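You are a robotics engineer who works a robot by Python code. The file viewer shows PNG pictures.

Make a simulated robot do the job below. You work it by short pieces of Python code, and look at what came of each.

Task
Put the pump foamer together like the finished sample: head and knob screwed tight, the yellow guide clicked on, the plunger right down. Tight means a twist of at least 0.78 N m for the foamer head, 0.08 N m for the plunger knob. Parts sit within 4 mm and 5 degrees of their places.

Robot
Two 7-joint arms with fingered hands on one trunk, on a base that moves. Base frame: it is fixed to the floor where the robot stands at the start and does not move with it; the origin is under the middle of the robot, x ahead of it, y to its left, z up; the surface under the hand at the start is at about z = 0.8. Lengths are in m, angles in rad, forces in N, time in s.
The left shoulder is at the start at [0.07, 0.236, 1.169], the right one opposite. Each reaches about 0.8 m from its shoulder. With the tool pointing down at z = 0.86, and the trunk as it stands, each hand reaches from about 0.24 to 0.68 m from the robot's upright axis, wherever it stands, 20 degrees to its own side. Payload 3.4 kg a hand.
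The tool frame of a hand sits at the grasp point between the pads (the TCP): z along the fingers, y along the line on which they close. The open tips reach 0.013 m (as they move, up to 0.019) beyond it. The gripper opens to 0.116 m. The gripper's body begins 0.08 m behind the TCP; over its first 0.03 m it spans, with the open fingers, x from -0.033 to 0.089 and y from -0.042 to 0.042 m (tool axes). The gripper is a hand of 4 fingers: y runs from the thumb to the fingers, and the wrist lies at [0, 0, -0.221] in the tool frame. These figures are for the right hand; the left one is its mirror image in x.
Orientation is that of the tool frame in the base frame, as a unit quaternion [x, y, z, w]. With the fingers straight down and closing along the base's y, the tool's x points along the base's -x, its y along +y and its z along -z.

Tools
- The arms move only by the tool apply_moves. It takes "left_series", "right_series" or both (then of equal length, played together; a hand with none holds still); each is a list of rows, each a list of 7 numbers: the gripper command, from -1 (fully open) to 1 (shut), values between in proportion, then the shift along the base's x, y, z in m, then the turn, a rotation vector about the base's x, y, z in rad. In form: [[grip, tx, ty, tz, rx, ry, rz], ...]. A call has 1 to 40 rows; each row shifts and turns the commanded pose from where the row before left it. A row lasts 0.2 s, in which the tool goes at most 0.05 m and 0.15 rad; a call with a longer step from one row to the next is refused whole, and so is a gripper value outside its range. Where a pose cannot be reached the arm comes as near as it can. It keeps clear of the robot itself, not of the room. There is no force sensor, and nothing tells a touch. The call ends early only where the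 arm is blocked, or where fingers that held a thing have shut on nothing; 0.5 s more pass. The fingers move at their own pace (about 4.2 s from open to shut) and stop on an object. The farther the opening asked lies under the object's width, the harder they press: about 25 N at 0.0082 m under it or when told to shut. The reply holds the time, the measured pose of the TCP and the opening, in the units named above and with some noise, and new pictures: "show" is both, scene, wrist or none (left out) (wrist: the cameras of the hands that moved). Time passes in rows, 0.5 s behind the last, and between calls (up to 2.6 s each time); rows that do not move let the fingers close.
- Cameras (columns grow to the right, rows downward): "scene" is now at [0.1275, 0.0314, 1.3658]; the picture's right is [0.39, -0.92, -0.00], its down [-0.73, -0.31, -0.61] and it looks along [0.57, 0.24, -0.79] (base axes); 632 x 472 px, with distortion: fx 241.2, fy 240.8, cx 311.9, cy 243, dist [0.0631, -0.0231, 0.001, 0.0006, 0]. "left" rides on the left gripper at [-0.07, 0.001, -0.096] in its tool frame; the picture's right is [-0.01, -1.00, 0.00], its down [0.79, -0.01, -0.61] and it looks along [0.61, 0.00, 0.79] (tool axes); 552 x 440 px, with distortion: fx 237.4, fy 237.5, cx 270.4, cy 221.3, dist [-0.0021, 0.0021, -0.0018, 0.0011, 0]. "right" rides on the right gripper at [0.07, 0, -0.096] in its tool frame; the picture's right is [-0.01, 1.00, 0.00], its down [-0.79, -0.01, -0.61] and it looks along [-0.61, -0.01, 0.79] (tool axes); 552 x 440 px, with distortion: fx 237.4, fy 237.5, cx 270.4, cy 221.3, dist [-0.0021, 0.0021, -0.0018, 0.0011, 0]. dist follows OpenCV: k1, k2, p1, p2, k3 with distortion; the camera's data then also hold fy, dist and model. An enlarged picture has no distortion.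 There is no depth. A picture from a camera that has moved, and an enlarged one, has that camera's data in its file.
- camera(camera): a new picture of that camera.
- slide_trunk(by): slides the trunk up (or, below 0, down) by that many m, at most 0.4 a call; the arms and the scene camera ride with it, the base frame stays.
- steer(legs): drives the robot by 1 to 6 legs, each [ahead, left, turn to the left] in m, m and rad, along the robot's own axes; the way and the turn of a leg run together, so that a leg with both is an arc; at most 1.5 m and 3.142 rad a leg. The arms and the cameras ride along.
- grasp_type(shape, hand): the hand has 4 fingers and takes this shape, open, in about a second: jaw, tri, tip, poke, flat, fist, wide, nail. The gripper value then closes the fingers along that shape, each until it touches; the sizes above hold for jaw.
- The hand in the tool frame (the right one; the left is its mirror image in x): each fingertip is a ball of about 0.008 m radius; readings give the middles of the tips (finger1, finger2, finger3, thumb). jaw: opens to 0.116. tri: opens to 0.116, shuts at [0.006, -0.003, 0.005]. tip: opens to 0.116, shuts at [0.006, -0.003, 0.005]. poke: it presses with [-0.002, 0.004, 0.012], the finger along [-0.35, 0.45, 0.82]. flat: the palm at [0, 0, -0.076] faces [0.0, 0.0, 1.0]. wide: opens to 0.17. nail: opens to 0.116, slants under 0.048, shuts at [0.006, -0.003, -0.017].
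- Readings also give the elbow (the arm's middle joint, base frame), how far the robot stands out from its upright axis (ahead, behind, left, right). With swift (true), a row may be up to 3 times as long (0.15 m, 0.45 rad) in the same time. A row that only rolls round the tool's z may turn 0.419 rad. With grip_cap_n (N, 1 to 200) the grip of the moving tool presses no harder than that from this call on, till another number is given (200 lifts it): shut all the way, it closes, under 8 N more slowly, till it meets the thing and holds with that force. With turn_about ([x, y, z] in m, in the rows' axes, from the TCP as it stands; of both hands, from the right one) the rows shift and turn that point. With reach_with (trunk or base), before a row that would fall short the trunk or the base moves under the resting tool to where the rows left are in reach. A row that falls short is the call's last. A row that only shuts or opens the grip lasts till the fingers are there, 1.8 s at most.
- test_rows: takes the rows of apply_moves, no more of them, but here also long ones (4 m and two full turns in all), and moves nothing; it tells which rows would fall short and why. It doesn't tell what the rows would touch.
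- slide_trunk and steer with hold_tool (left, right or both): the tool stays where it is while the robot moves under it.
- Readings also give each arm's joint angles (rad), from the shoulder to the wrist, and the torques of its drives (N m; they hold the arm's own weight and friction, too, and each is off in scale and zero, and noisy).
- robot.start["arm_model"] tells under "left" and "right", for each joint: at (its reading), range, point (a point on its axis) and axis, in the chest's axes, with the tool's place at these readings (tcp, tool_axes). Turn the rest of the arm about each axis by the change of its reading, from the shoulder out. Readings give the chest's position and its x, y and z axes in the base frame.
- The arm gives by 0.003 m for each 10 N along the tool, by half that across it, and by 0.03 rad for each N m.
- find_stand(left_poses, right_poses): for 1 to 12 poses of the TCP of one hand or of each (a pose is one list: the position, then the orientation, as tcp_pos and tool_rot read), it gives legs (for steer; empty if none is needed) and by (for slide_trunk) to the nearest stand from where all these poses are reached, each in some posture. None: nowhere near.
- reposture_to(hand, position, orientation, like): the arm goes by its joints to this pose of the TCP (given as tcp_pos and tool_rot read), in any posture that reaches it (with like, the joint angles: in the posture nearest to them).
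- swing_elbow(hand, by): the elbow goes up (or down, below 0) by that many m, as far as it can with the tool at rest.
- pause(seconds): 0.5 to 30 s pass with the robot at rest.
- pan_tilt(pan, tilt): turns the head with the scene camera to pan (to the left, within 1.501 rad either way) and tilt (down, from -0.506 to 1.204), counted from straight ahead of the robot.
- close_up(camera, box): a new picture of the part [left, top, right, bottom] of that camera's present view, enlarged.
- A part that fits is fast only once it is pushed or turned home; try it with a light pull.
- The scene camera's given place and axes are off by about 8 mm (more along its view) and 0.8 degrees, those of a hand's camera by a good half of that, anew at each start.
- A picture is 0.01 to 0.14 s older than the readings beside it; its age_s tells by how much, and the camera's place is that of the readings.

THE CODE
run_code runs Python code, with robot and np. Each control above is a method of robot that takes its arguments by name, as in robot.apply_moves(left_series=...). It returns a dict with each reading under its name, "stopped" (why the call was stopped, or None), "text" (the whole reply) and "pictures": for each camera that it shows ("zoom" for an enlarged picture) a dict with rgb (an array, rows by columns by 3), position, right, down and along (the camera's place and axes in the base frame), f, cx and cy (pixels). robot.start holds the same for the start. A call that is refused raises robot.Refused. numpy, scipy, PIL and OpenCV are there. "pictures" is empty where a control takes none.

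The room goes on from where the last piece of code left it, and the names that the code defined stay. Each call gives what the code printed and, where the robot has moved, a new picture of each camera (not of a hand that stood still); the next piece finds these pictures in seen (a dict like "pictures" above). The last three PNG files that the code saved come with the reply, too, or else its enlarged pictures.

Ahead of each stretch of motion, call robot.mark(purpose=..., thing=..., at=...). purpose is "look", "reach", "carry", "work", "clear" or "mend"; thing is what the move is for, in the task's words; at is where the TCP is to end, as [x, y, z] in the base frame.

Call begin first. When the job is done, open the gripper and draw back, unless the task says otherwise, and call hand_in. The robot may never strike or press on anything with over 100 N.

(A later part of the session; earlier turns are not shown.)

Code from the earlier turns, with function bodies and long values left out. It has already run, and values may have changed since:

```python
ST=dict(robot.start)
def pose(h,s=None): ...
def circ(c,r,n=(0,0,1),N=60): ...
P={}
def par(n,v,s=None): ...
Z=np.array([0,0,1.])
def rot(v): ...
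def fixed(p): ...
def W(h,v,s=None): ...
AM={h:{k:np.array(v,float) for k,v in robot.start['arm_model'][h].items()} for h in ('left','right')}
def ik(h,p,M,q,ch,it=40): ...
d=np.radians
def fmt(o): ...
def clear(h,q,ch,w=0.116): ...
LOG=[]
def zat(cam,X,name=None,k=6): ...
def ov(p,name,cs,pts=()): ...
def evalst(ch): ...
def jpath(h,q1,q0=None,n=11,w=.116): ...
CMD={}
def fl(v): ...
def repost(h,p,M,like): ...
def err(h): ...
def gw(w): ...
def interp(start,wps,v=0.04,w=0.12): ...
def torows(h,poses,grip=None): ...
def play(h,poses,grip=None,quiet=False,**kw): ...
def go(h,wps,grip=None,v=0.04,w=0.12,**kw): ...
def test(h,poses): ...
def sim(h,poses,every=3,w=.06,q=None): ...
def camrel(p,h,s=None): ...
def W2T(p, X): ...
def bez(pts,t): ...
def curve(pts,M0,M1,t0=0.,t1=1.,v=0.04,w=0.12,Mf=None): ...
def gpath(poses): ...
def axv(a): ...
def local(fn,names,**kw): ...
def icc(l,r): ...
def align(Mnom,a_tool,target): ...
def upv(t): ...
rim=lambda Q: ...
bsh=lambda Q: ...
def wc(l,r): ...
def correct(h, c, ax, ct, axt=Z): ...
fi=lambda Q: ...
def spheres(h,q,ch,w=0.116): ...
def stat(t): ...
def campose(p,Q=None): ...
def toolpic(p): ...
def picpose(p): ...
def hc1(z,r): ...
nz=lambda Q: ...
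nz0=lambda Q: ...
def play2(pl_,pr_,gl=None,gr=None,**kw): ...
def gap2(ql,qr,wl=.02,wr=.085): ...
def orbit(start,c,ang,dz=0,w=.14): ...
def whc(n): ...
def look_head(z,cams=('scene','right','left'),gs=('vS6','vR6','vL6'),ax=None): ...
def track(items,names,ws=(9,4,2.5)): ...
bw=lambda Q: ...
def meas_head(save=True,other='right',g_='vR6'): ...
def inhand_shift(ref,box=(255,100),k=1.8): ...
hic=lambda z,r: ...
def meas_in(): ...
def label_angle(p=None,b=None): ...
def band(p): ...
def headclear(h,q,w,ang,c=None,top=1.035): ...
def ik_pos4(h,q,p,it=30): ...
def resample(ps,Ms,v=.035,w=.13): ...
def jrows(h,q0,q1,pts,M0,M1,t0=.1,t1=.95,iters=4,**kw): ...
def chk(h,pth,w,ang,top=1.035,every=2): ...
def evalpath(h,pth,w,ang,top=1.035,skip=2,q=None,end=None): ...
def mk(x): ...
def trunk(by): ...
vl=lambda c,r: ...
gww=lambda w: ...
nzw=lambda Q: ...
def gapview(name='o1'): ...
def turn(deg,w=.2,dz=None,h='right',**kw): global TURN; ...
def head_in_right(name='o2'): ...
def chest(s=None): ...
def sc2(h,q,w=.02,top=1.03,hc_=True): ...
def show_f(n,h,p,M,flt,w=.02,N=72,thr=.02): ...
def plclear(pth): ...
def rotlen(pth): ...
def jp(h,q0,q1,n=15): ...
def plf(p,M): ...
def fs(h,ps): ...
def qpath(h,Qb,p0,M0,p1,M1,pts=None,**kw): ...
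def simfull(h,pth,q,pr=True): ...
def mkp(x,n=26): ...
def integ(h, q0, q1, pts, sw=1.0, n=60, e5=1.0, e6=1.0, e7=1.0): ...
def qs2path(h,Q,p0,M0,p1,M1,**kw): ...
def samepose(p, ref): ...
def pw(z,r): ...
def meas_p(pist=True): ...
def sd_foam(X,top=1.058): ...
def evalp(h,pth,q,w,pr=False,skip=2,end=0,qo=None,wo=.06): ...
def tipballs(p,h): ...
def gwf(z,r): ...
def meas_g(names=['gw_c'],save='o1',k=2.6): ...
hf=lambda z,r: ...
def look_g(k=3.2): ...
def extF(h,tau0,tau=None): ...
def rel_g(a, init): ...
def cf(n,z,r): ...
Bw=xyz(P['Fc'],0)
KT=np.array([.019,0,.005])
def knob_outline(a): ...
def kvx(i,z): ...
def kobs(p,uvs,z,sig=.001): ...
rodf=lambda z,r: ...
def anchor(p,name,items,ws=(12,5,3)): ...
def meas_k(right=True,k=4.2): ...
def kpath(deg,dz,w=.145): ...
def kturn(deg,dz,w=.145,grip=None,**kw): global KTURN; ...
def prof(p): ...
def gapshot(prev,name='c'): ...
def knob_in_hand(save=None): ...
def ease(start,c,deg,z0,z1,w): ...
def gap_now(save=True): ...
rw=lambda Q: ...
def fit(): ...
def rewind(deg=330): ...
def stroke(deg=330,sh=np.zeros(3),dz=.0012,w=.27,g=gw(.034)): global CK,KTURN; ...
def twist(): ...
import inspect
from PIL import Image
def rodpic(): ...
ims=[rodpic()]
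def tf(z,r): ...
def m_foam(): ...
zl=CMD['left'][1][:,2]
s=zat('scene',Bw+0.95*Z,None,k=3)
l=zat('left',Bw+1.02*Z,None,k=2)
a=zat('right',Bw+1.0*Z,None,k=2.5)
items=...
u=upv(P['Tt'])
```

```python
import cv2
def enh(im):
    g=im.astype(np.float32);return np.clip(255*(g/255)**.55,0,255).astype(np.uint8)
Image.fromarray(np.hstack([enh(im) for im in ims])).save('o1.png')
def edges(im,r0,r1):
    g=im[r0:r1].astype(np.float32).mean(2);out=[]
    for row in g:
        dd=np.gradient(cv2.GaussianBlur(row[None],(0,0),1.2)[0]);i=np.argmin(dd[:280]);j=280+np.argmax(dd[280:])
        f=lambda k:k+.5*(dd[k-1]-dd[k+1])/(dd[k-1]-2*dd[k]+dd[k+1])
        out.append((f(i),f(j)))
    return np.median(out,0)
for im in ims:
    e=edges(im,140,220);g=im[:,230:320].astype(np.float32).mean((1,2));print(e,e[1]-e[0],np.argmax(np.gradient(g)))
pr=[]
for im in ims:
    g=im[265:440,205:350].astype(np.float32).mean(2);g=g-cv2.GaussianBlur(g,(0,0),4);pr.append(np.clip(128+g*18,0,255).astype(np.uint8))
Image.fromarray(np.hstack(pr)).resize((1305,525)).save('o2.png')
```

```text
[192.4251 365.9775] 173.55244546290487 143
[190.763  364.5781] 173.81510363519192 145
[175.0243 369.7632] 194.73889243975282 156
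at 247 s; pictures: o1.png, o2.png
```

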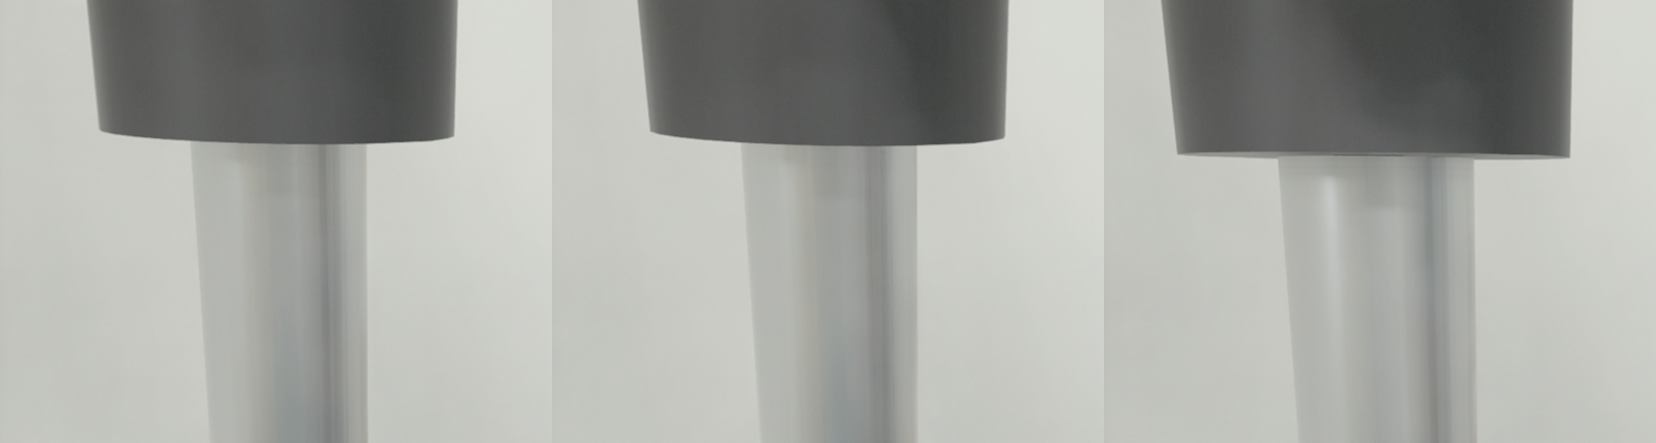

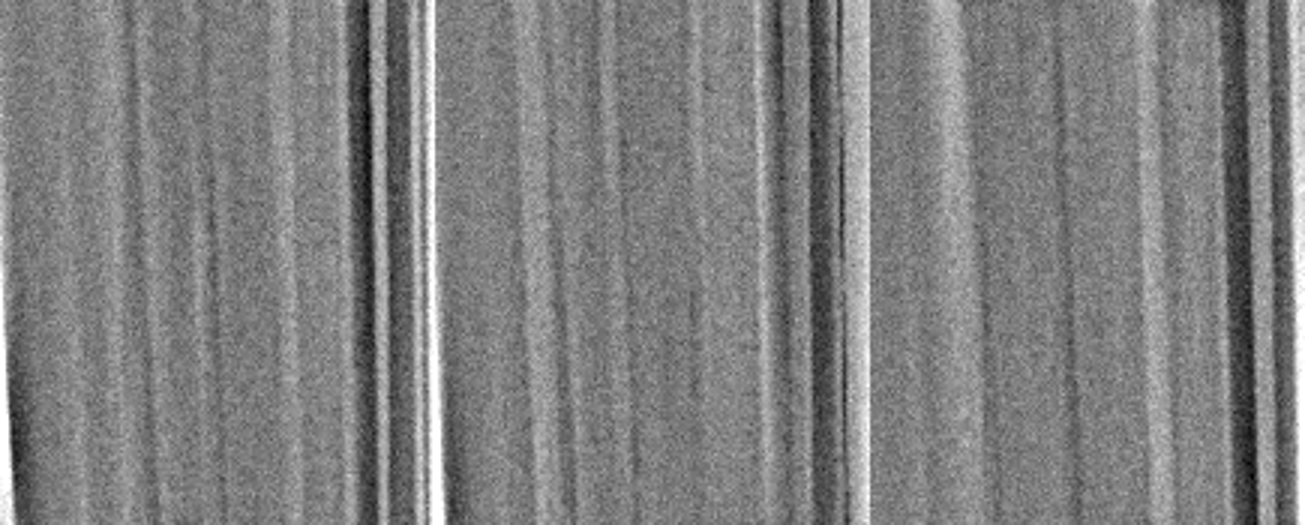

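```python
prev=None
for L_ in LOG[-75:]:
    if 'right_joint angles' not in L_: continue
    q=L_['right_joint angles'];t=L_['right_joint torques']
    print(L_['time_s'],'q7 %.2f'%q[6],'dq7 %.2f'%(q[6]-prev[6] if prev else 0),'tau',t[4:],'wR',L_['right_width'],'z %.3f'%L_['right_tcp_pos'][2],'wL',L_['left_width'],'tauL',L_['left_joint torques'][4:],'Lp',L_['left_tcp_pos'])
    prev=q
B1=np.array([.4225,.2272,0])
pR,MR=CMD['right'];pL,ML=CMD['left']
for dz in (0,.01,.02):
    out=[]
    ql,e=ik('left',B1-.004*zl+pL[2]*Z,ML,np.array(ST['left_joint angles']),chest(),30)
    for back in (-30,0,30,60,90):
        M=rot([0,0,d(back)])@MR;p=B1+(pR[2]-dz)*Z-M@(KT*[1,1,0]);q0=np.array(ST['right_joint angles']);q0[6]-=d(back)
        qr,e2=ik('right',p,M,q0,chest(),30);out.append(round(gap2(ql,qr,.01,.04),3))
    print(dz,out,e,np.round(ql,2),fmt(clear('left',ql,chest(),.01)))
print(AM['left']['range'])
```

```text
.24, -0.08] wR 0.0065 z 0.982 wL 0.1032 tauL [-0.94, -1.05, -0.01] Lp [0.4472, 0.2073, 0.8718]
126.3 q7 -1.46 dq7 -2.05 tau [-0.47, -0.47, -0.08] wR 0.0066 z 1.182 wL 0.1032 tauL [-1.01, -1.17, 0.0] Lp [0.447, 0.2078, 0.8719]
129.3 q7 -2.35 dq7 -0.89 tau [-0.82, -0.67, -0.02] wR 0.0066 z 1.189 wL 0.1032 tauL [-0.89, -0.9, 0.02] Lp [0.446, 0.2092, 0.8703]
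130.2 q7 -2.34 dq7 0.02 tau [-0.8, -0.78, -0.03] wR 0.0066 z 1.170 wL 0.1032 tauL [-0.85, -0.92, 0.05] Lp [0.446, 0.2092, 0.8703]
132.7 q7 -2.29 dq7 0.05 tau [-0.71, -0.71, -0.12] wR 0.0066 z 1.116 wL 0.1031 tauL [-0.75, -1.04, 0.01] Lp [0.446, 0.2092, 0.8703]
134.8 q7 -2.41 dq7 -0.12 tau [-0.84, -0.59, -0.08] wR 0.007 z 1.057 wL 0.1031 tauL [-0.76, -1.02, 0.01] Lp [0.4459, 0.2092, 0.8703]
135.9 q7 -2.41 dq7 0.00 tau [-0.73, -0.62, -0.1] wR 0.0275 z 1.057 wL 0.1031 tauL [-0.82, -0.94, 0.01] Lp [0.4459, 0.2092, 0.8703]
140.9 q7 -2.71 dq7 -0.29 tau [-0.05, -0.03, -0.1] wR 0.061 z 0.889 wL 0.1031 tauL [-0.81, -0.99, -0.01] Lp [0.4461, 0.2091, 0.8703]
143.4 q7 -2.71 dq7 0.00 tau [-0.09, 0.02, -0.04] wR 0.061 z 0.890 wL 0.1322 tauL [-0.6, -0.67, 0.0] Lp [0.3717, 0.2174, 0.8792]
144.3 q7 -2.71 dq7 0.00 tau [-0.09, -0.03, -0.07] wR 0.061 z 0.890 wL 0.115 tauL [-0.55, -0.61, 0.0] Lp [0.3717, 0.2171, 0.8792]
148.2 q7 -2.70 dq7 0.01 tau [-0.08, -0.02, -0.12] wR 0.061 z 0.890 wL 0.0636 tauL [0.1, -0.35, -0.02] Lp [0.6285, 0.27, 0.8663]
149.5 q7 -2.70 dq7 -0.00 tau [-0.08, -0.02, -0.12] wR 0.061 z 0.890 wL 0.0636 tauL [0.03, -0.49, 0.02] Lp [0.6333, 0.2631, 0.8235]
151.0 q7 -2.70 dq7 -0.00 tau [-0.09, 0.0, -0.09] wR 0.061 z 0.890 wL 0.0414 tauL [0.12, -0.26, 0.02] Lp [0.6322, 0.2646, 0.8237]
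154.9 q7 -2.71 dq7 -0.00 tau [-0.08, -0.09, -0.07] wR 0.061 z 0.890 wL 0.0405 tauL [-0.07, -0.36, -0.03] Lp [0.4615, 0.2017, 1.092]
156.2 q7 -2.70 dq7 0.00 tau [-0.04, 0.1, -0.08] wR 0.061 z 0.890 wL 0.0407 tauL [-0.2, -0.46, 0.01] Lp [0.4601, 0.2013, 1.0646]
158.0 q7 -2.71 dq7 -0.00 tau [-0.08, 0.0, -0.09] wR 0.061 z 0.890 wL 0.0407 tauL [-0.11, -0.39, 0.0] Lp [0.4607, 0.2027, 1.0488]
160.1 q7 -2.71 dq7 0.00 tau [-0.09, -0.01, -0.05] wR 0.061 z 0.890 wL 0.0407 tauL [0.18, -0.04, 0.02] Lp [0.4602, 0.2031, 1.0388]
161.5 q7 -2.71 dq7 -0.00 tau [-0.03, -0.02, -0.11] wR 0.061 z 0.890 wL 0.0389 tauL [0.56, 0.57, -0.04] Lp [0.4579, 0.2032, 1.0327]
162.9 q7 -2.70 dq7 0.00 tau [-0.1, -0.06, -0.07] wR 0.061 z 0.889 wL 0.0376 tauL [-0.25, -0.69, 0.02] Lp [0.4601, 0.2031, 1.0363]
164.9 q7 -2.71 dq7 -0.00 tau [-0.08, 0.0, -0.07] wR 0.061 z 0.889 wL 0.0587 tauL [-0.12, -0.36, 0.0] Lp [0.459, 0.2033, 1.0331]
167.9 q7 -2.71 dq7 -0.00 tau [-0.08, -0.02, -0.08] wR 0.061 z 0.889 wL 0.0301 tauL [0.02, -0.92, 0.04] Lp [0.371, 0.2657, 1.0678]
169.2 q7 -2.81 dq7 -0.10 tau [-0.15, -0.09, 0.0] wR 0.0555 z 0.828 wL 0.03 tauL [0.05, -0.91, -0.01] Lp [0.3715, 0.2657, 1.0683]
171.1 q7 -2.82 dq7 -0.01 tau [-0.04, -0.01, -0.08] wR 0.0356 z 0.826 wL 0.03 tauL [0.09, -0.88, -0.01] Lp [0.3737, 0.2656, 1.0673]
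175.3 q7 -2.78 dq7 0.04 tau [-0.13, -0.1, -0.09] wR 0.0354 z 1.093 wL 0.03 tauL [0.05, -0.94, 0.03] Lp [0.3738, 0.2653, 1.0674]
176.7 q7 -2.79 dq7 -0.00 tau [-0.02, -0.04, -0.09] wR 0.0354 z 1.083 wL 0.03 tauL [0.09, -0.87, -0.01] Lp [0.3737, 0.2657, 1.0673]
178.5 q7 -2.78 dq7 0.00 tau [-0.1, -0.01, -0.11] wR 0.0352 z 1.079 wL 0.03 tauL [0.06, -0.86, -0.01] Lp [0.3737, 0.2657, 1.0673]
179.9 q7 -2.78 dq7 0.00 tau [-0.14, -0.02, -0.11] wR 0.0361 z 1.078 wL 0.03 tauL [0.05, -0.9, 0.03] Lp [0.3735, 0.2656, 1.0673]
183.5 q7 -0.68 dq7 2.10 tau [-0.04, -0.09, -0.07] wR 0.0346 z 1.077 wL 0.03 tauL [0.09, -0.87, -0.01] Lp [0.3735, 0.2656, 1.0674]
185.7 q7 0.28 dq7 0.97 tau [-0.01, 0.0, -0.07] wR 0.0353 z 1.076 wL 0.03 tauL [0.05, -0.96, 0.01] Lp [0.3735, 0.2654, 1.0675]
187.2 q7 0.78 dq7 0.50 tau [0.07, -0.08, -0.05] wR 0.0341 z 1.075 wL 0.03 tauL [0.1, -0.82, -0.01] Lp [0.3732, 0.2656, 1.0675]
190.8 q7 2.75 dq7 1.97 tau [-0.06, -0.06, -0.03] wR 0.0348 z 1.075 wL 0.03 tauL [0.12, -0.84, -0.02] Lp [0.3734, 0.2655, 1.0675]
192.4 q7 2.76 dq7 0.01 tau [-0.07, -0.01, -0.07] wR 0.0547 z 1.075 wL 0.03 tauL [0.08, -0.87, 0.0] Lp [0.3736, 0.2657, 1.0674]
196.2 q7 -2.87 dq7 -5.63 tau [-0.05, 0.04, -0.11] wR 0.055 z 1.078 wL 0.03 tauL [0.07, -0.91, 0.02] Lp [0.3737, 0.2655, 1.0674]
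198.0 q7 -2.87 dq7 0.01 tau [-0.06, 0.05, -0.1] wR 0.0348 z 1.078 wL 0.03 tauL [0.08, -0.85, 0.02] Lp [0.3734, 0.2655, 1.0674]
203.2 q7 2.86 dq7 5.72 tau [-0.11, -0.04, -0.04] wR 0.0347 z 1.076 wL 0.03 tauL [0.07, -0.87, -0.02] Lp [0.3736, 0.2657, 1.0674]
206.2 q7 2.82 dq7 -0.04 tau [-0.08, 0.04, -0.06] wR 0.0347 z 1.156 wL 0.0301 tauL [0.01, -0.82, -0.04] Lp [0.445, 0.2123, 1.0647]
208.2 q7 2.82 dq7 0.00 tau [-0.11, 0.19, -0.08] wR 0.0359 z 1.156 wL 0.0054 tauL [0.11, -0.85, 0.01] Lp [0.445, 0.212, 1.0647]
209.0 q7 2.82 dq7 0.00 tau [-0.09, 0.26, -0.1] wR 0.0344 z 1.156 wL 0.0056 tauL [0.01, -1.0, 0.0] Lp [0.4452, 0.212, 1.0646]
210.1 q7 2.82 dq7 -0.00 tau [-0.1, -0.01, -0.07] wR 0.0547 z 1.157 wL 0.0057 tauL [-0.03, -0.98, -0.02] Lp [0.4451, 0.2122, 1.0646]
213.9 q7 -2.80 dq7 -5.62 tau [-0.12, -0.11, -0.11] wR 0.0552 z 1.155 wL 0.0057 tauL [-0.05, -0.98, 0.02] Lp [0.4451, 0.2122, 1.0646]
214.8 q7 -2.80 dq7 0.00 tau [-0.08, 0.01, -0.04] wR 0.0387 z 1.155 wL 0.0054 tauL [0.05, -0.92, -0.01] Lp [0.4451, 0.2121, 1.0646]
220.0 q7 2.81 dq7 5.61 tau [0.0, -0.15, -0.03] wR 0.0354 z 1.154 wL 0.0054 tauL [-0.13, -1.5, -0.06] Lp [0.4448, 0.2126, 1.0643]
221.1 q7 2.81 dq7 0.00 tau [-0.04, 0.03, -0.08] wR 0.0551 z 1.153 wL 0.0054 tauL [-0.02, -0.97, -0.03] Lp [0.4451, 0.2121, 1.0647]
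224.2 q7 -1.68 dq7 -4.49 tau [-0.1, 0.0, -0.13] wR 0.0551 z 1.154 wL 0.0054 tauL [-0.04, -0.99, 0.0] Lp [0.445, 0.2123, 1.0646]
225.8 q7 -1.68 dq7 0.01 tau [-0.06, 0.02, -0.07] wR 0.0355 z 1.153 wL 0.0059 tauL [-0.02, -1.06, -0.03] Lp [0.4451, 0.2122, 1.0646]
230.2 q7 2.91 dq7 4.58 tau [-0.03, -0.04, -0.01] wR 0.0358 z 1.154 wL 0.0061 tauL [-0.15, -0.97, -0.02] Lp [0.445, 0.2124, 1.0646]
231.4 q7 2.91 dq7 0.00 tau [-0.1, 0.0, -0.06] wR 0.0545 z 1.152 wL 0.0062 tauL [-0.05, -1.02, -0.02] Lp [0.445, 0.2123, 1.0646]
234.6 q7 -1.60 dq7 -4.51 tau [-0.15, -0.06, -0.1] wR 0.0545 z 1.152 wL 0.0062 tauL [-0.05, -1.05, 0.01] Lp [0.4449, 0.2123, 1.0646]
236.4 q7 -1.60 dq7 0.00 tau [-0.2, -0.1, -0.05] wR 0.0349 z 1.152 wL 0.0062 tauL [-0.09, -0.79, -0.04] Lp [0.4451, 0.2124, 1.0647]
239.3 q7 0.97 dq7 2.57 tau [0.06, 0.02, -0.03] wR 0.0356 z 1.153 wL 0.0062 tauL [0.11, -0.78, 0.03] Lp [0.4447, 0.2122, 1.0648]
240.1 q7 0.97 dq7 -0.00 tau [0.02, 0.11, -0.04] wR 0.0359 z 1.153 wL 0.0057 tauL [0.16, -0.77, 0.0] Lp [0.4448, 0.2121, 1.0648]
241.5 q7 1.19 dq7 0.23 tau [-0.08, 0.0, -0.03] wR 0.0333 z 1.152 wL 0.0057 tauL [0.01, -0.72, -0.02] Lp [0.4449, 0.2123, 1.0648]
242.9 q7 1.42 dq7 0.22 tau [0.06, 0.09, -0.02] wR 0.0351 z 1.152 wL 0.0057 tauL [0.14, -0.99, -0.03] Lp [0.4448, 0.2122, 1.0645]
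244.3 q7 1.64 dq7 0.22 tau [-0.05, 0.18, -0.01] wR 0.0334 z 1.152 wL 0.0057 tauL [0.17, -0.98, 0.03] Lp [0.4449, 0.2119, 1.0647]
245.7 q7 1.86 dq7 0.23 tau [0.12, 0.24, 0.05] wR 0.0334 z 1.152 wL 0.0057 tauL [0.16, -1.15, -0.01] Lp [0.4448, 0.2119, 1.0645]
247.1 q7 2.09 dq7 0.23 tau [-1.98, 1.25, -0.26] wR 0.0349 z 1.152 wL 0.0025 tauL [-0.42, -1.31, -0.04] Lp [0.4466, 0.2106, 1.0645]
0 [np.float64(0.05), np.float64(0.045), np.float64(0.035), np.float64(0.037), np.float64(0.041)] 1.1158267467465194e-05 [ 0.83  1.52 -1.82  2.23 -2.22 -0.7  -1.68] sam 0.193 tab 0.199 roo 0.154 bot 0.084 bod 0.155
0.01 [np.float64(0.041), np.float64(0.036), np.float64(0.035), np.float64(0.036), np.float64(0.036)] 1.1158267467465194e-05 [ 0.83  1.52 -1.82  2.23 -2.22 -0.7  -1.68] sam 0.193 tab 0.199 roo 0.154 bot 0.084 bod 0.155
0.02 [np.float64(0.032), np.float64(0.026), np.float64(0.03), np.float64(0.028), np.float64(0.027)] 1.1158267467465194e-05 [ 0.83  1.52 -1.82  2.23 -2.22 -0.7  -1.68] sam 0.193 tab 0.199 roo 0.154 bot 0.084 bod 0.155
[[-1.1519  2.9671]
 [-0.4014  2.5656]
 [-2.5656  2.5656]
 [ 0.0349  2.5133]
 [-2.8623  2.8623]
 [-2.0071  2.0071]
 [-3.002   3.002 ]]
at 247 s; pictures: none, as the robot has not moved
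```

```python
KT2=np.array([.0182,0,0])
M1=rot([0,0,d(12)])@MR;pR1=B1+(pR[2]-.024)*Z-M1@KT2
pL1=B1-.005*zl+pL[2]*Z
robot.mark(purpose='mend',thing='plunger rod',at=fl(pL1))
ss=[0,.12,.36,.64,.88,1.]
pl_=[(pL+(pL1-pL)*t,ML) for t in ss]
k0_=pR+MR@KT2;k1_=pR1+M1@KT2
pr_=[]
for t in ss:
    M=rot([0,0,d(12)*t])@MR;pr_.append((k0_+(k1_-k0_)*t-M@KT2,M))
print(robot.test_rows(left_series=torows('left',pl_,gw(.022)),right_series=torows('right',pr_))['text'])
play2(pl_,pr_,gw(.022),None)
CK=B1.copy();twist();print(ST['right_fingertips'],ST['left_fingertips'])
par('Tc',B1+1.0133*Z,.02); par('Tt',np.zeros(2),.1)
s=zat('scene',B1+0.95*Z,None,k=3); l=zat('left',B1+1.02*Z,None,k=2); a=zat('right',B1+1.0*Z,None,k=2.5)
ov(s,'o1',m_foam());ov(l,'o2',m_foam());ov(a,'o3',m_foam())
```

```text
every row is in reach
left fingertips at the last pose, as now bent (base frame): [[0.422, 0.231, 1.084], [0.422, 0.232, 1.046], [0.417, 0.224, 1.046], [0.418, 0.222, 1.084]]
right fingertips at the last pose, as now bent (base frame): [[0.391, 0.234, 1.124], [0.412, 0.267, 1.125], [0.454, 0.257, 1.125], [0.445, 0.22, 1.125]]
! left joints allow a turn about the tool's z of [1.222, -4.538]
! right joints allow a turn about the tool's z of [1.047, -4.887]
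t 249.6 left p [0.418  0.2287 1.0656] T [0.4657 0.1005 1.0656] z [ 0.793 -0.609 -0.001] x [-0.002 -0.001 -1.   ] w 0.0224 
   q [0.815, 1.529, -1.81, 2.236, -2.225, -0.7, -1.669] elbT [0.204 0.457 1.279] tau [3.14, 5.0, 3.64, 2.94, -0.01, -0.88, 0.01]
t 249.6 right p [0.427  0.245  1.1288] T [0.479  0.1136 1.1288] z [ 0.006 -0.005 -1.   ] x [-0.251 -0.968  0.003] w 0.0349 
   q [1.967, -0.318, -1.833, 1.213, -1.08, 1.368, 1.955] elbT [ 0.402 -0.184  1.4  ] tau [11.2, 4.49, 5.03, -1.41, 0.29, -0.26, -0.01]
  err left [-0.0005 -0.0015 -0.0002] [-0.0009  0.0018 -0.0007] chest z 1.3099
  clr sam 0.190 tab 0.200 roo 0.155 bot 0.087 bod 0.153
  err right [-0.0001  0.0002 -0.0002] [-0.0051 -0.0065 -0.0005] chest z 1.3099
  clr sam 0.224 tab 0.387 roo 0.252 bot 0.195 bod 0.089
side force [-1.66  0.86] twist 0.010
[[0.0192, 0.0283, 0.0044], [-0.0194, 0.0252, 0.0049], [-0.0194, -0.0251, 0.0046], [0.0183, -0.0262, 0.0048]] [[-0.0188, 0.0193, 0.0051], [0.0196, 0.0187, 0.005], [0.0188, -0.0188, 0.0039], [-0.0192, -0.0185, 0.0047]]
at 250 s; pictures: scene, right, left, o1.png, o2.png, o3.png
```

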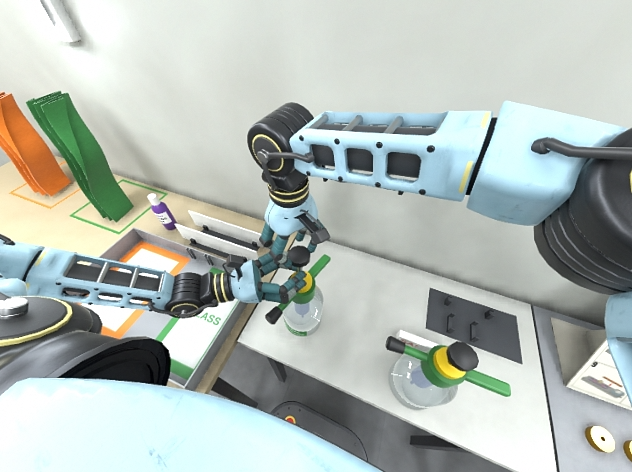

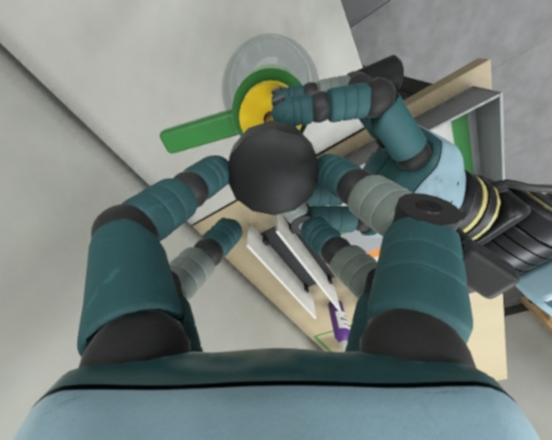

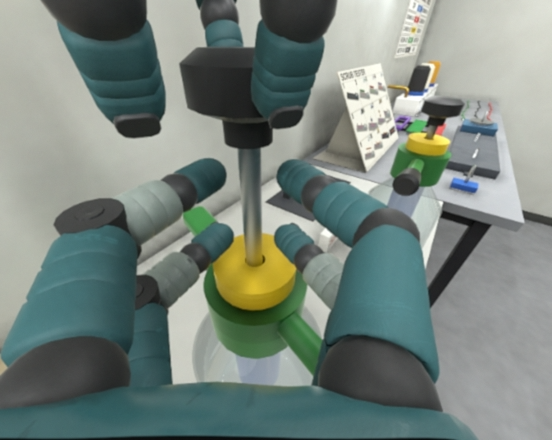

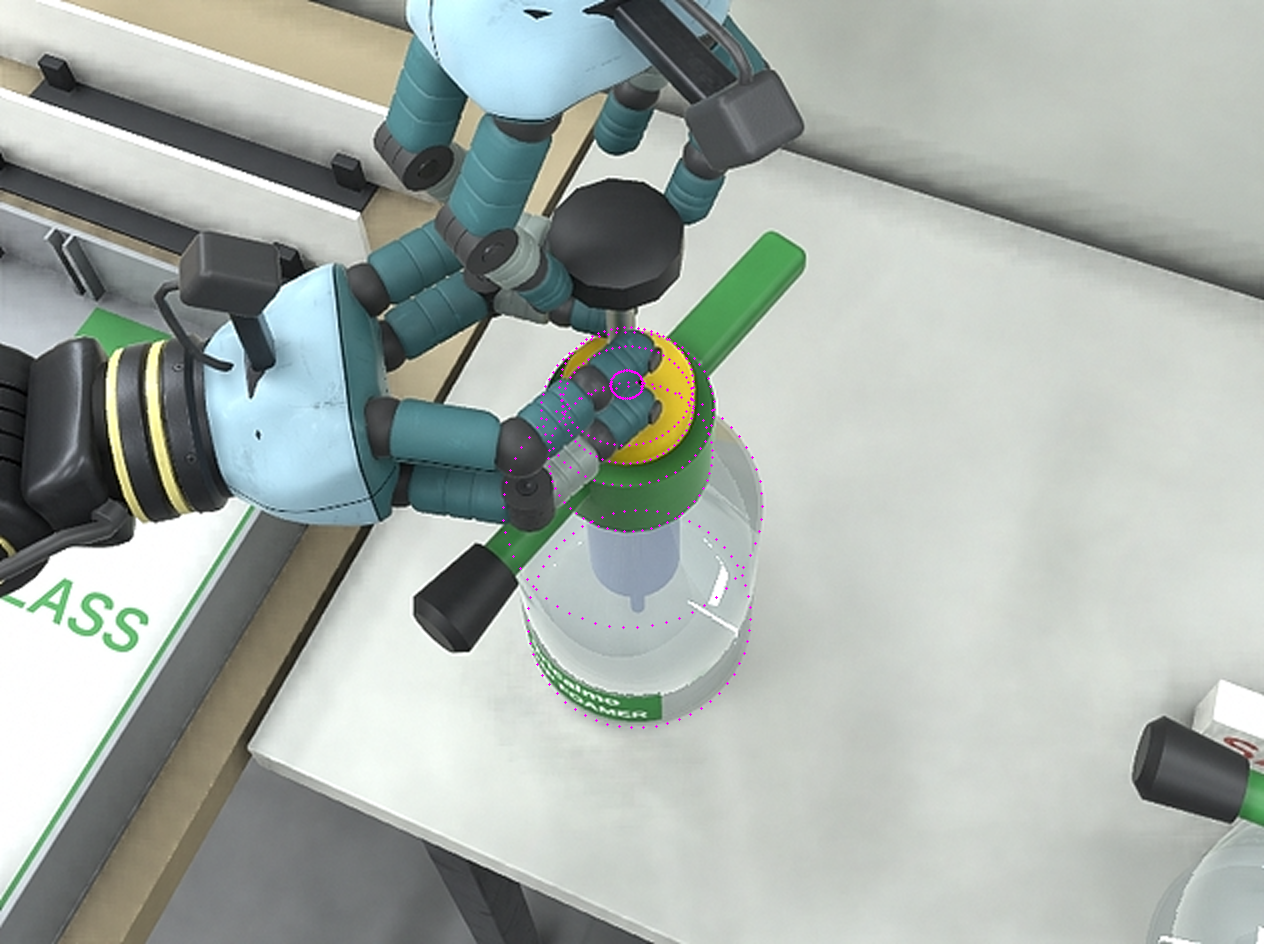

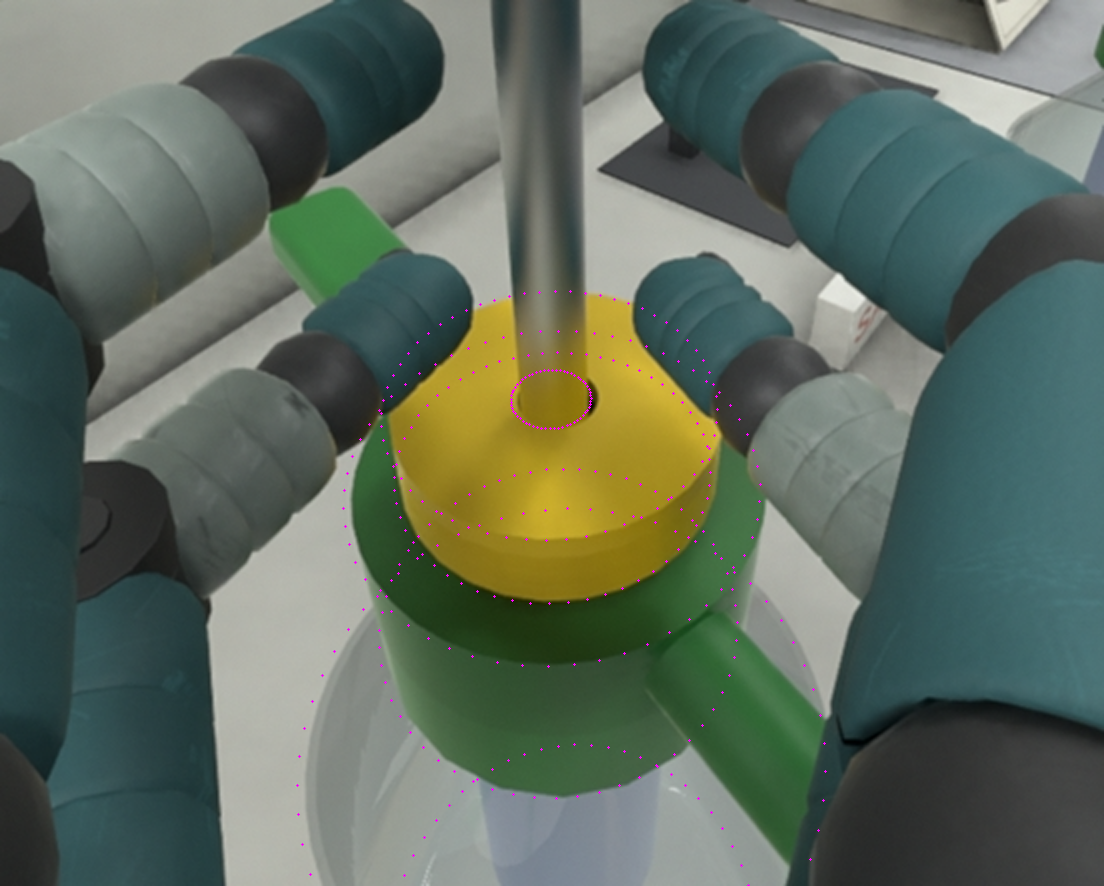

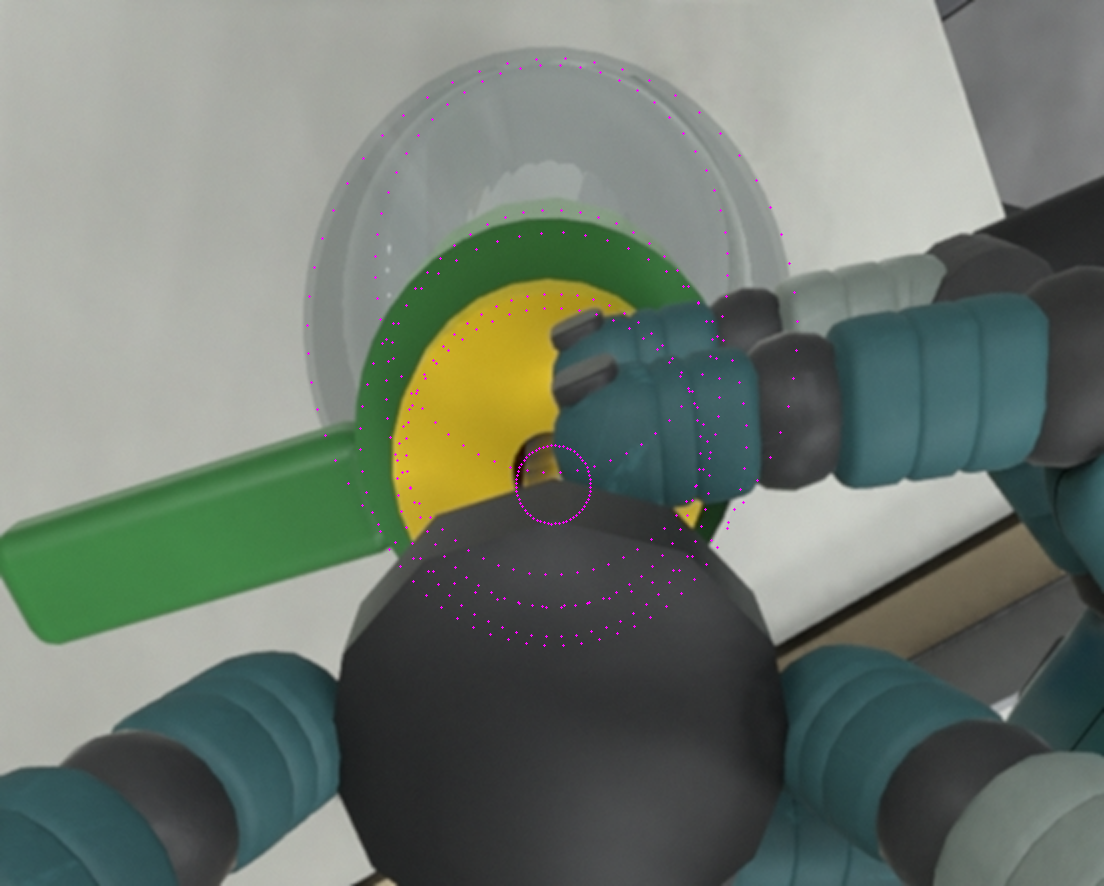

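```python
def ballc(p,X,r=.008):
    c=np.array(fixed(p)['position']);return circ(X,r,X-c,48)
def ltips(): return [W('left',np.array(t)) for t in ST['left_fingertips']]
def rodl(p,c,r=.005,z0=1.03,z1=1.103):
    v=c+1.07*Z-np.array(fixed(p)['position']);n=np.cross(v,Z);n/=np.linalg.norm(n);zz=np.linspace(z0,z1,40)
    return [c*[1,1,0]+sg*r*n+zz[:,None]*Z for sg in(-1,1)]
s6=zat('scene',B1+1.07*Z,None,k=8); l6=zat('left',B1+1.07*Z,None,k=2.2); a6=zat('right',B1+1.075*Z,None,k=4)
for p,n in((s6,'o1'),(l6,'o2'),(a6,'o3')):
    ov(p,n,[ballc(p,X) for X in ltips()]+rodl(p,B1)+[circ(B1+1.0298*Z,.006,Z,40)])
```

```text
at 250 s; pictures: o1.png, o2.png, o3.png
```

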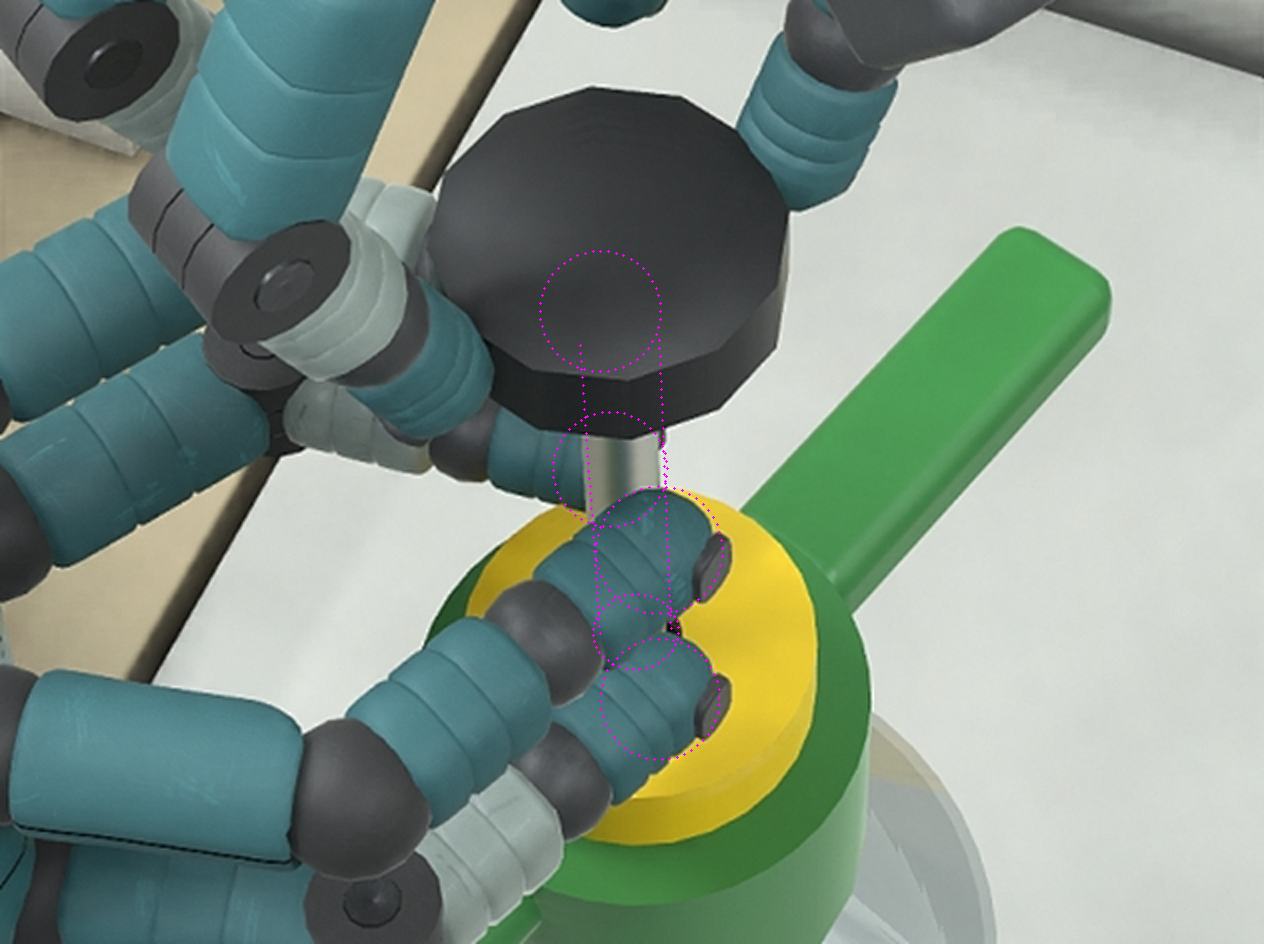

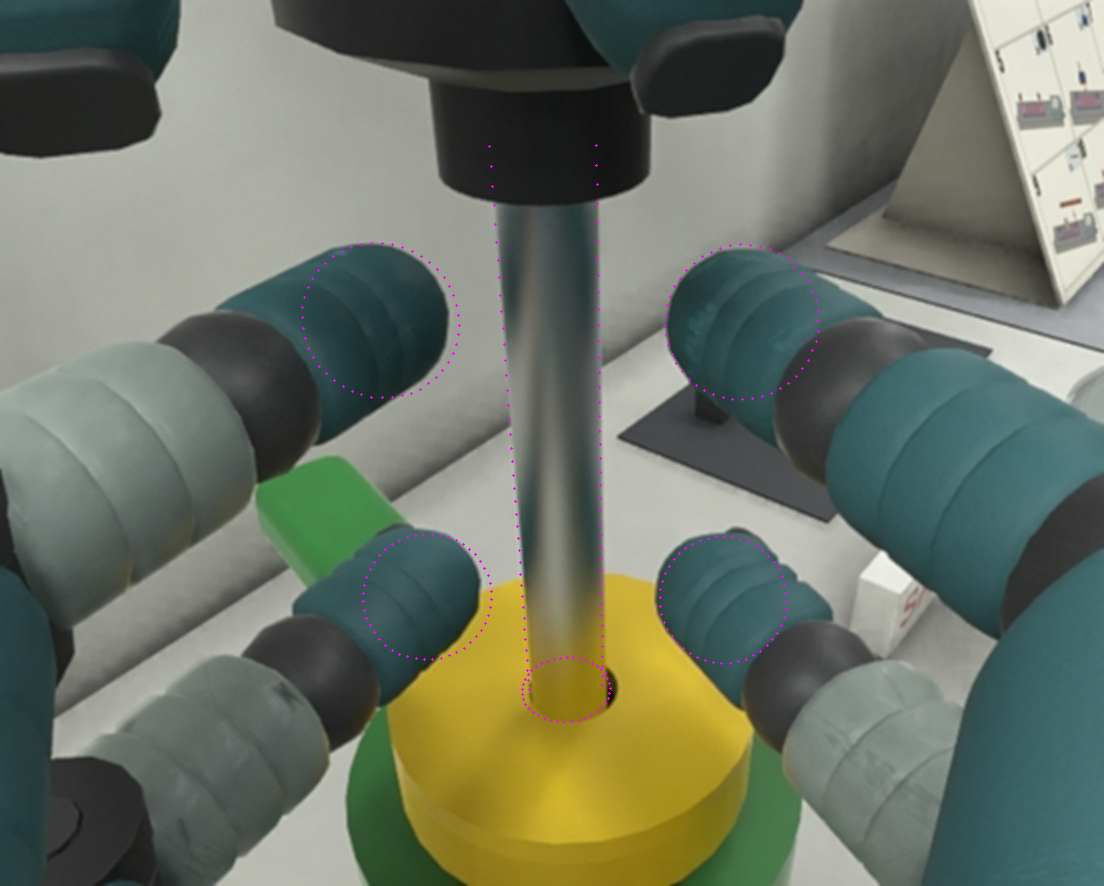

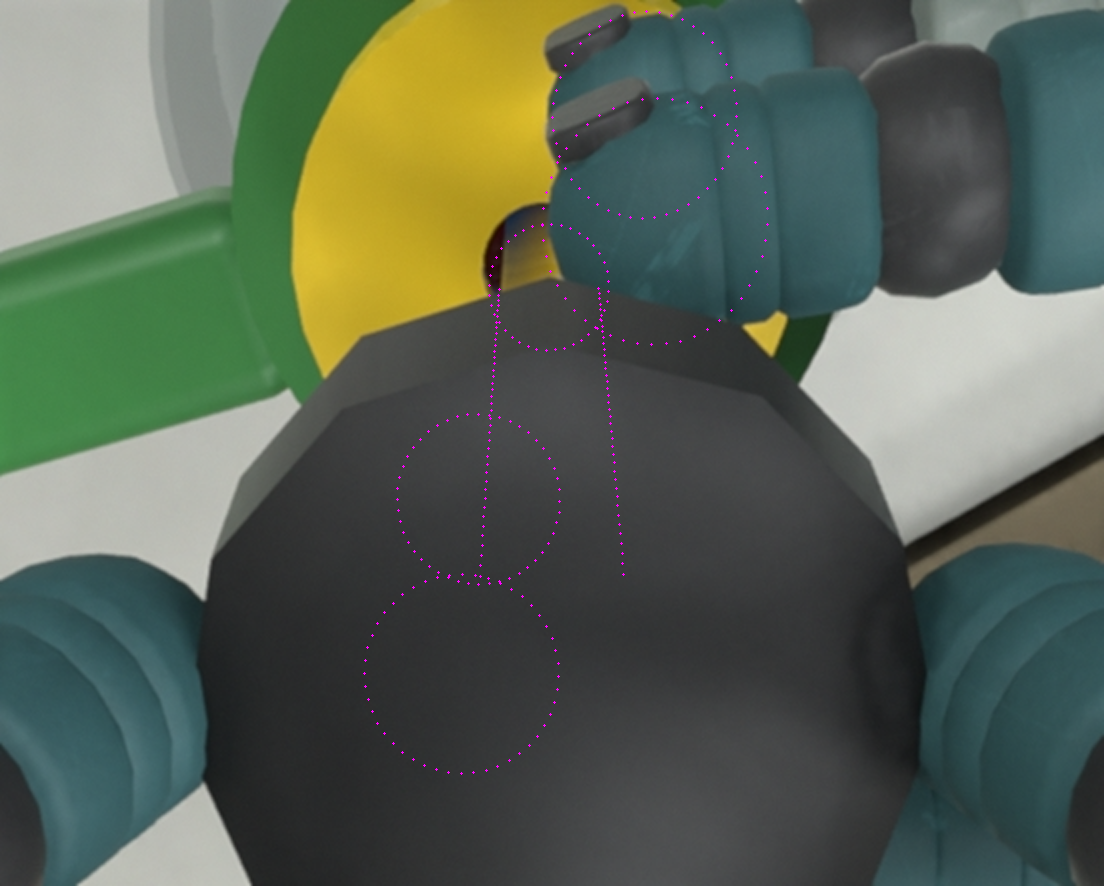

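```python
def rod_gauge(rgb,p,rows):
    # rod axis in the left tool frame from its two edges; p gives the camera of this box
    g=cv2.GaussianBlur(rgb.astype(np.float32).mean(2),(0,0),1.0);pp,A=picpose(p);q=fixed(p);C=A.T@(np.array(q['position'])-pp);out=[]
    R_=np.array([q['right'],q['down'],q['along']]).T
    for y in rows:
        dd=np.gradient(g[y]);i=120+np.argmin(dd[120:270]);j=300+np.argmax(dd[300:440])
        f=lambda k:k+.5*(dd[k-1]-dd[k+1])/(dd[k-1]-2*dd[k]+dd[k+1])
        an=[]
        for u in(f(i),f(j)):
            v=A.T@R_@np.array([(u-q['cx'])/q['f'],(y-q['cy'])/q['f'],1]);an.append(np.arctan2(v[1],v[2]))
        D=.005/np.sin(abs(an[0]-an[1])/2);m=np.mean(an);out.append((C[1]+D*np.sin(m),C[2]+D*np.cos(m)))
    return np.median(out,0),np.percentile(np.array(out)[:,1],[25,75])
def zbox(b):
    p=robot.close_up(camera='left',box=b)['pictures']['zoom'];p['cam']='left';return p
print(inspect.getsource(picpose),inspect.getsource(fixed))
pA=zbox([200,40,292,113]);pB=zbox([200,140,292,213])
Image.fromarray(pB['rgb']).save('o1.png')
try:
    for im in ims: print(rod_gauge(im,pA,range(200,430,3)))
    print('now',rod_gauge(pB['rgb'],pB,range(70,400,3)))
except Exception as e: print(e)
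```

```text
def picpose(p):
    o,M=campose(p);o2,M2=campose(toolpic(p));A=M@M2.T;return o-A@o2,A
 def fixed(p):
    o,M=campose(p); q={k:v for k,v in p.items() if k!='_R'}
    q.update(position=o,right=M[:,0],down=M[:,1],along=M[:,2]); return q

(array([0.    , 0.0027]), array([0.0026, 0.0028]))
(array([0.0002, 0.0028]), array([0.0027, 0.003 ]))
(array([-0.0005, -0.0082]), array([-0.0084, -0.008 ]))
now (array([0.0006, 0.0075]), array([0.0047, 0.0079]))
at 250 s; pictures: o1.png
```

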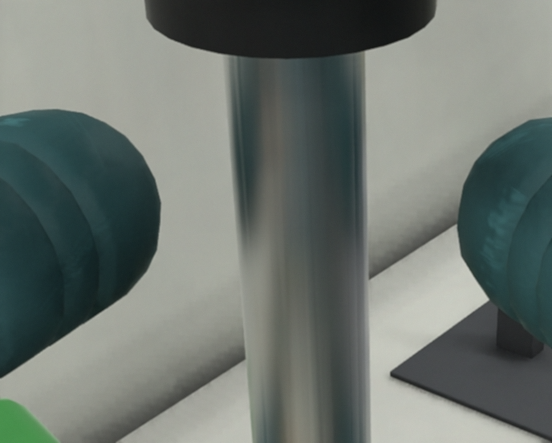

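```python
yl=ML[:,1]
vR=.0015*zl-.001*yl;vL=.001*zl+.0003*yl
pl_=[(CMD['left'][0]+vL,ML)]*2;pr_=[(CMD['right'][0]+vR,CMD['right'][1])]*2;CK=CK+vR
robot.mark(purpose='mend',thing='plunger rod',at=fl(pl_[0][0]))
play('right',pr_[:1],quiet=True)
play('left',pl_,1.,quiet=True,grip_cap_n=200)
def state():
    print('t',ST['time_s'],'tauR',ST['right_joint torques'][4:],'tauL',ST['left_joint torques'][4:],'wL',ST['left_width'],'Lp',ST['left_tcp_pos'],'\n L',ST['left_fingertips'],'\n R',ST['right_fingertips']);return twist()
state()
s6=zat('scene',B1+1.07*Z,None,k=8); l6=zat('left',B1+1.07*Z,None,k=2.2); a6=zat('right',B1+1.075*Z,None,k=4)
B2=B1+.001*zl-.001*yl
for p,n in((s6,'o1'),(l6,'o2'),(a6,'o3')):
    ov(p,n,[ballc(p,X) for X in ltips()]+rodl(p,B2)+[circ(B2+1.0298*Z,.006,Z,40)])
```

```text
! right joints allow a turn about the tool's z of [1.047, -4.887]
! left joints allow a turn about the tool's z of [1.222, -4.538]
t 251.5 tauR [-0.13, 0.34, -0.08] tauL [0.17, -0.83, 0.04] wL 0.0079 Lp [0.4216, 0.2297, 1.0652] 
 L [[-0.019, 0.0083, 0.0039], [0.0191, 0.0079, 0.0042], [0.0196, -0.011, 0.0041], [-0.0183, -0.0108, 0.0035]] 
 R [[0.0195, 0.0271, 0.0048], [-0.0194, 0.0252, 0.0049], [-0.0194, -0.0251, 0.0046], [0.019, -0.0265, 0.0056]]
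side force [ 0.5  -1.54] twist -0.009
at 252 s; pictures: scene, left, o1.png, o2.png, o3.png
```

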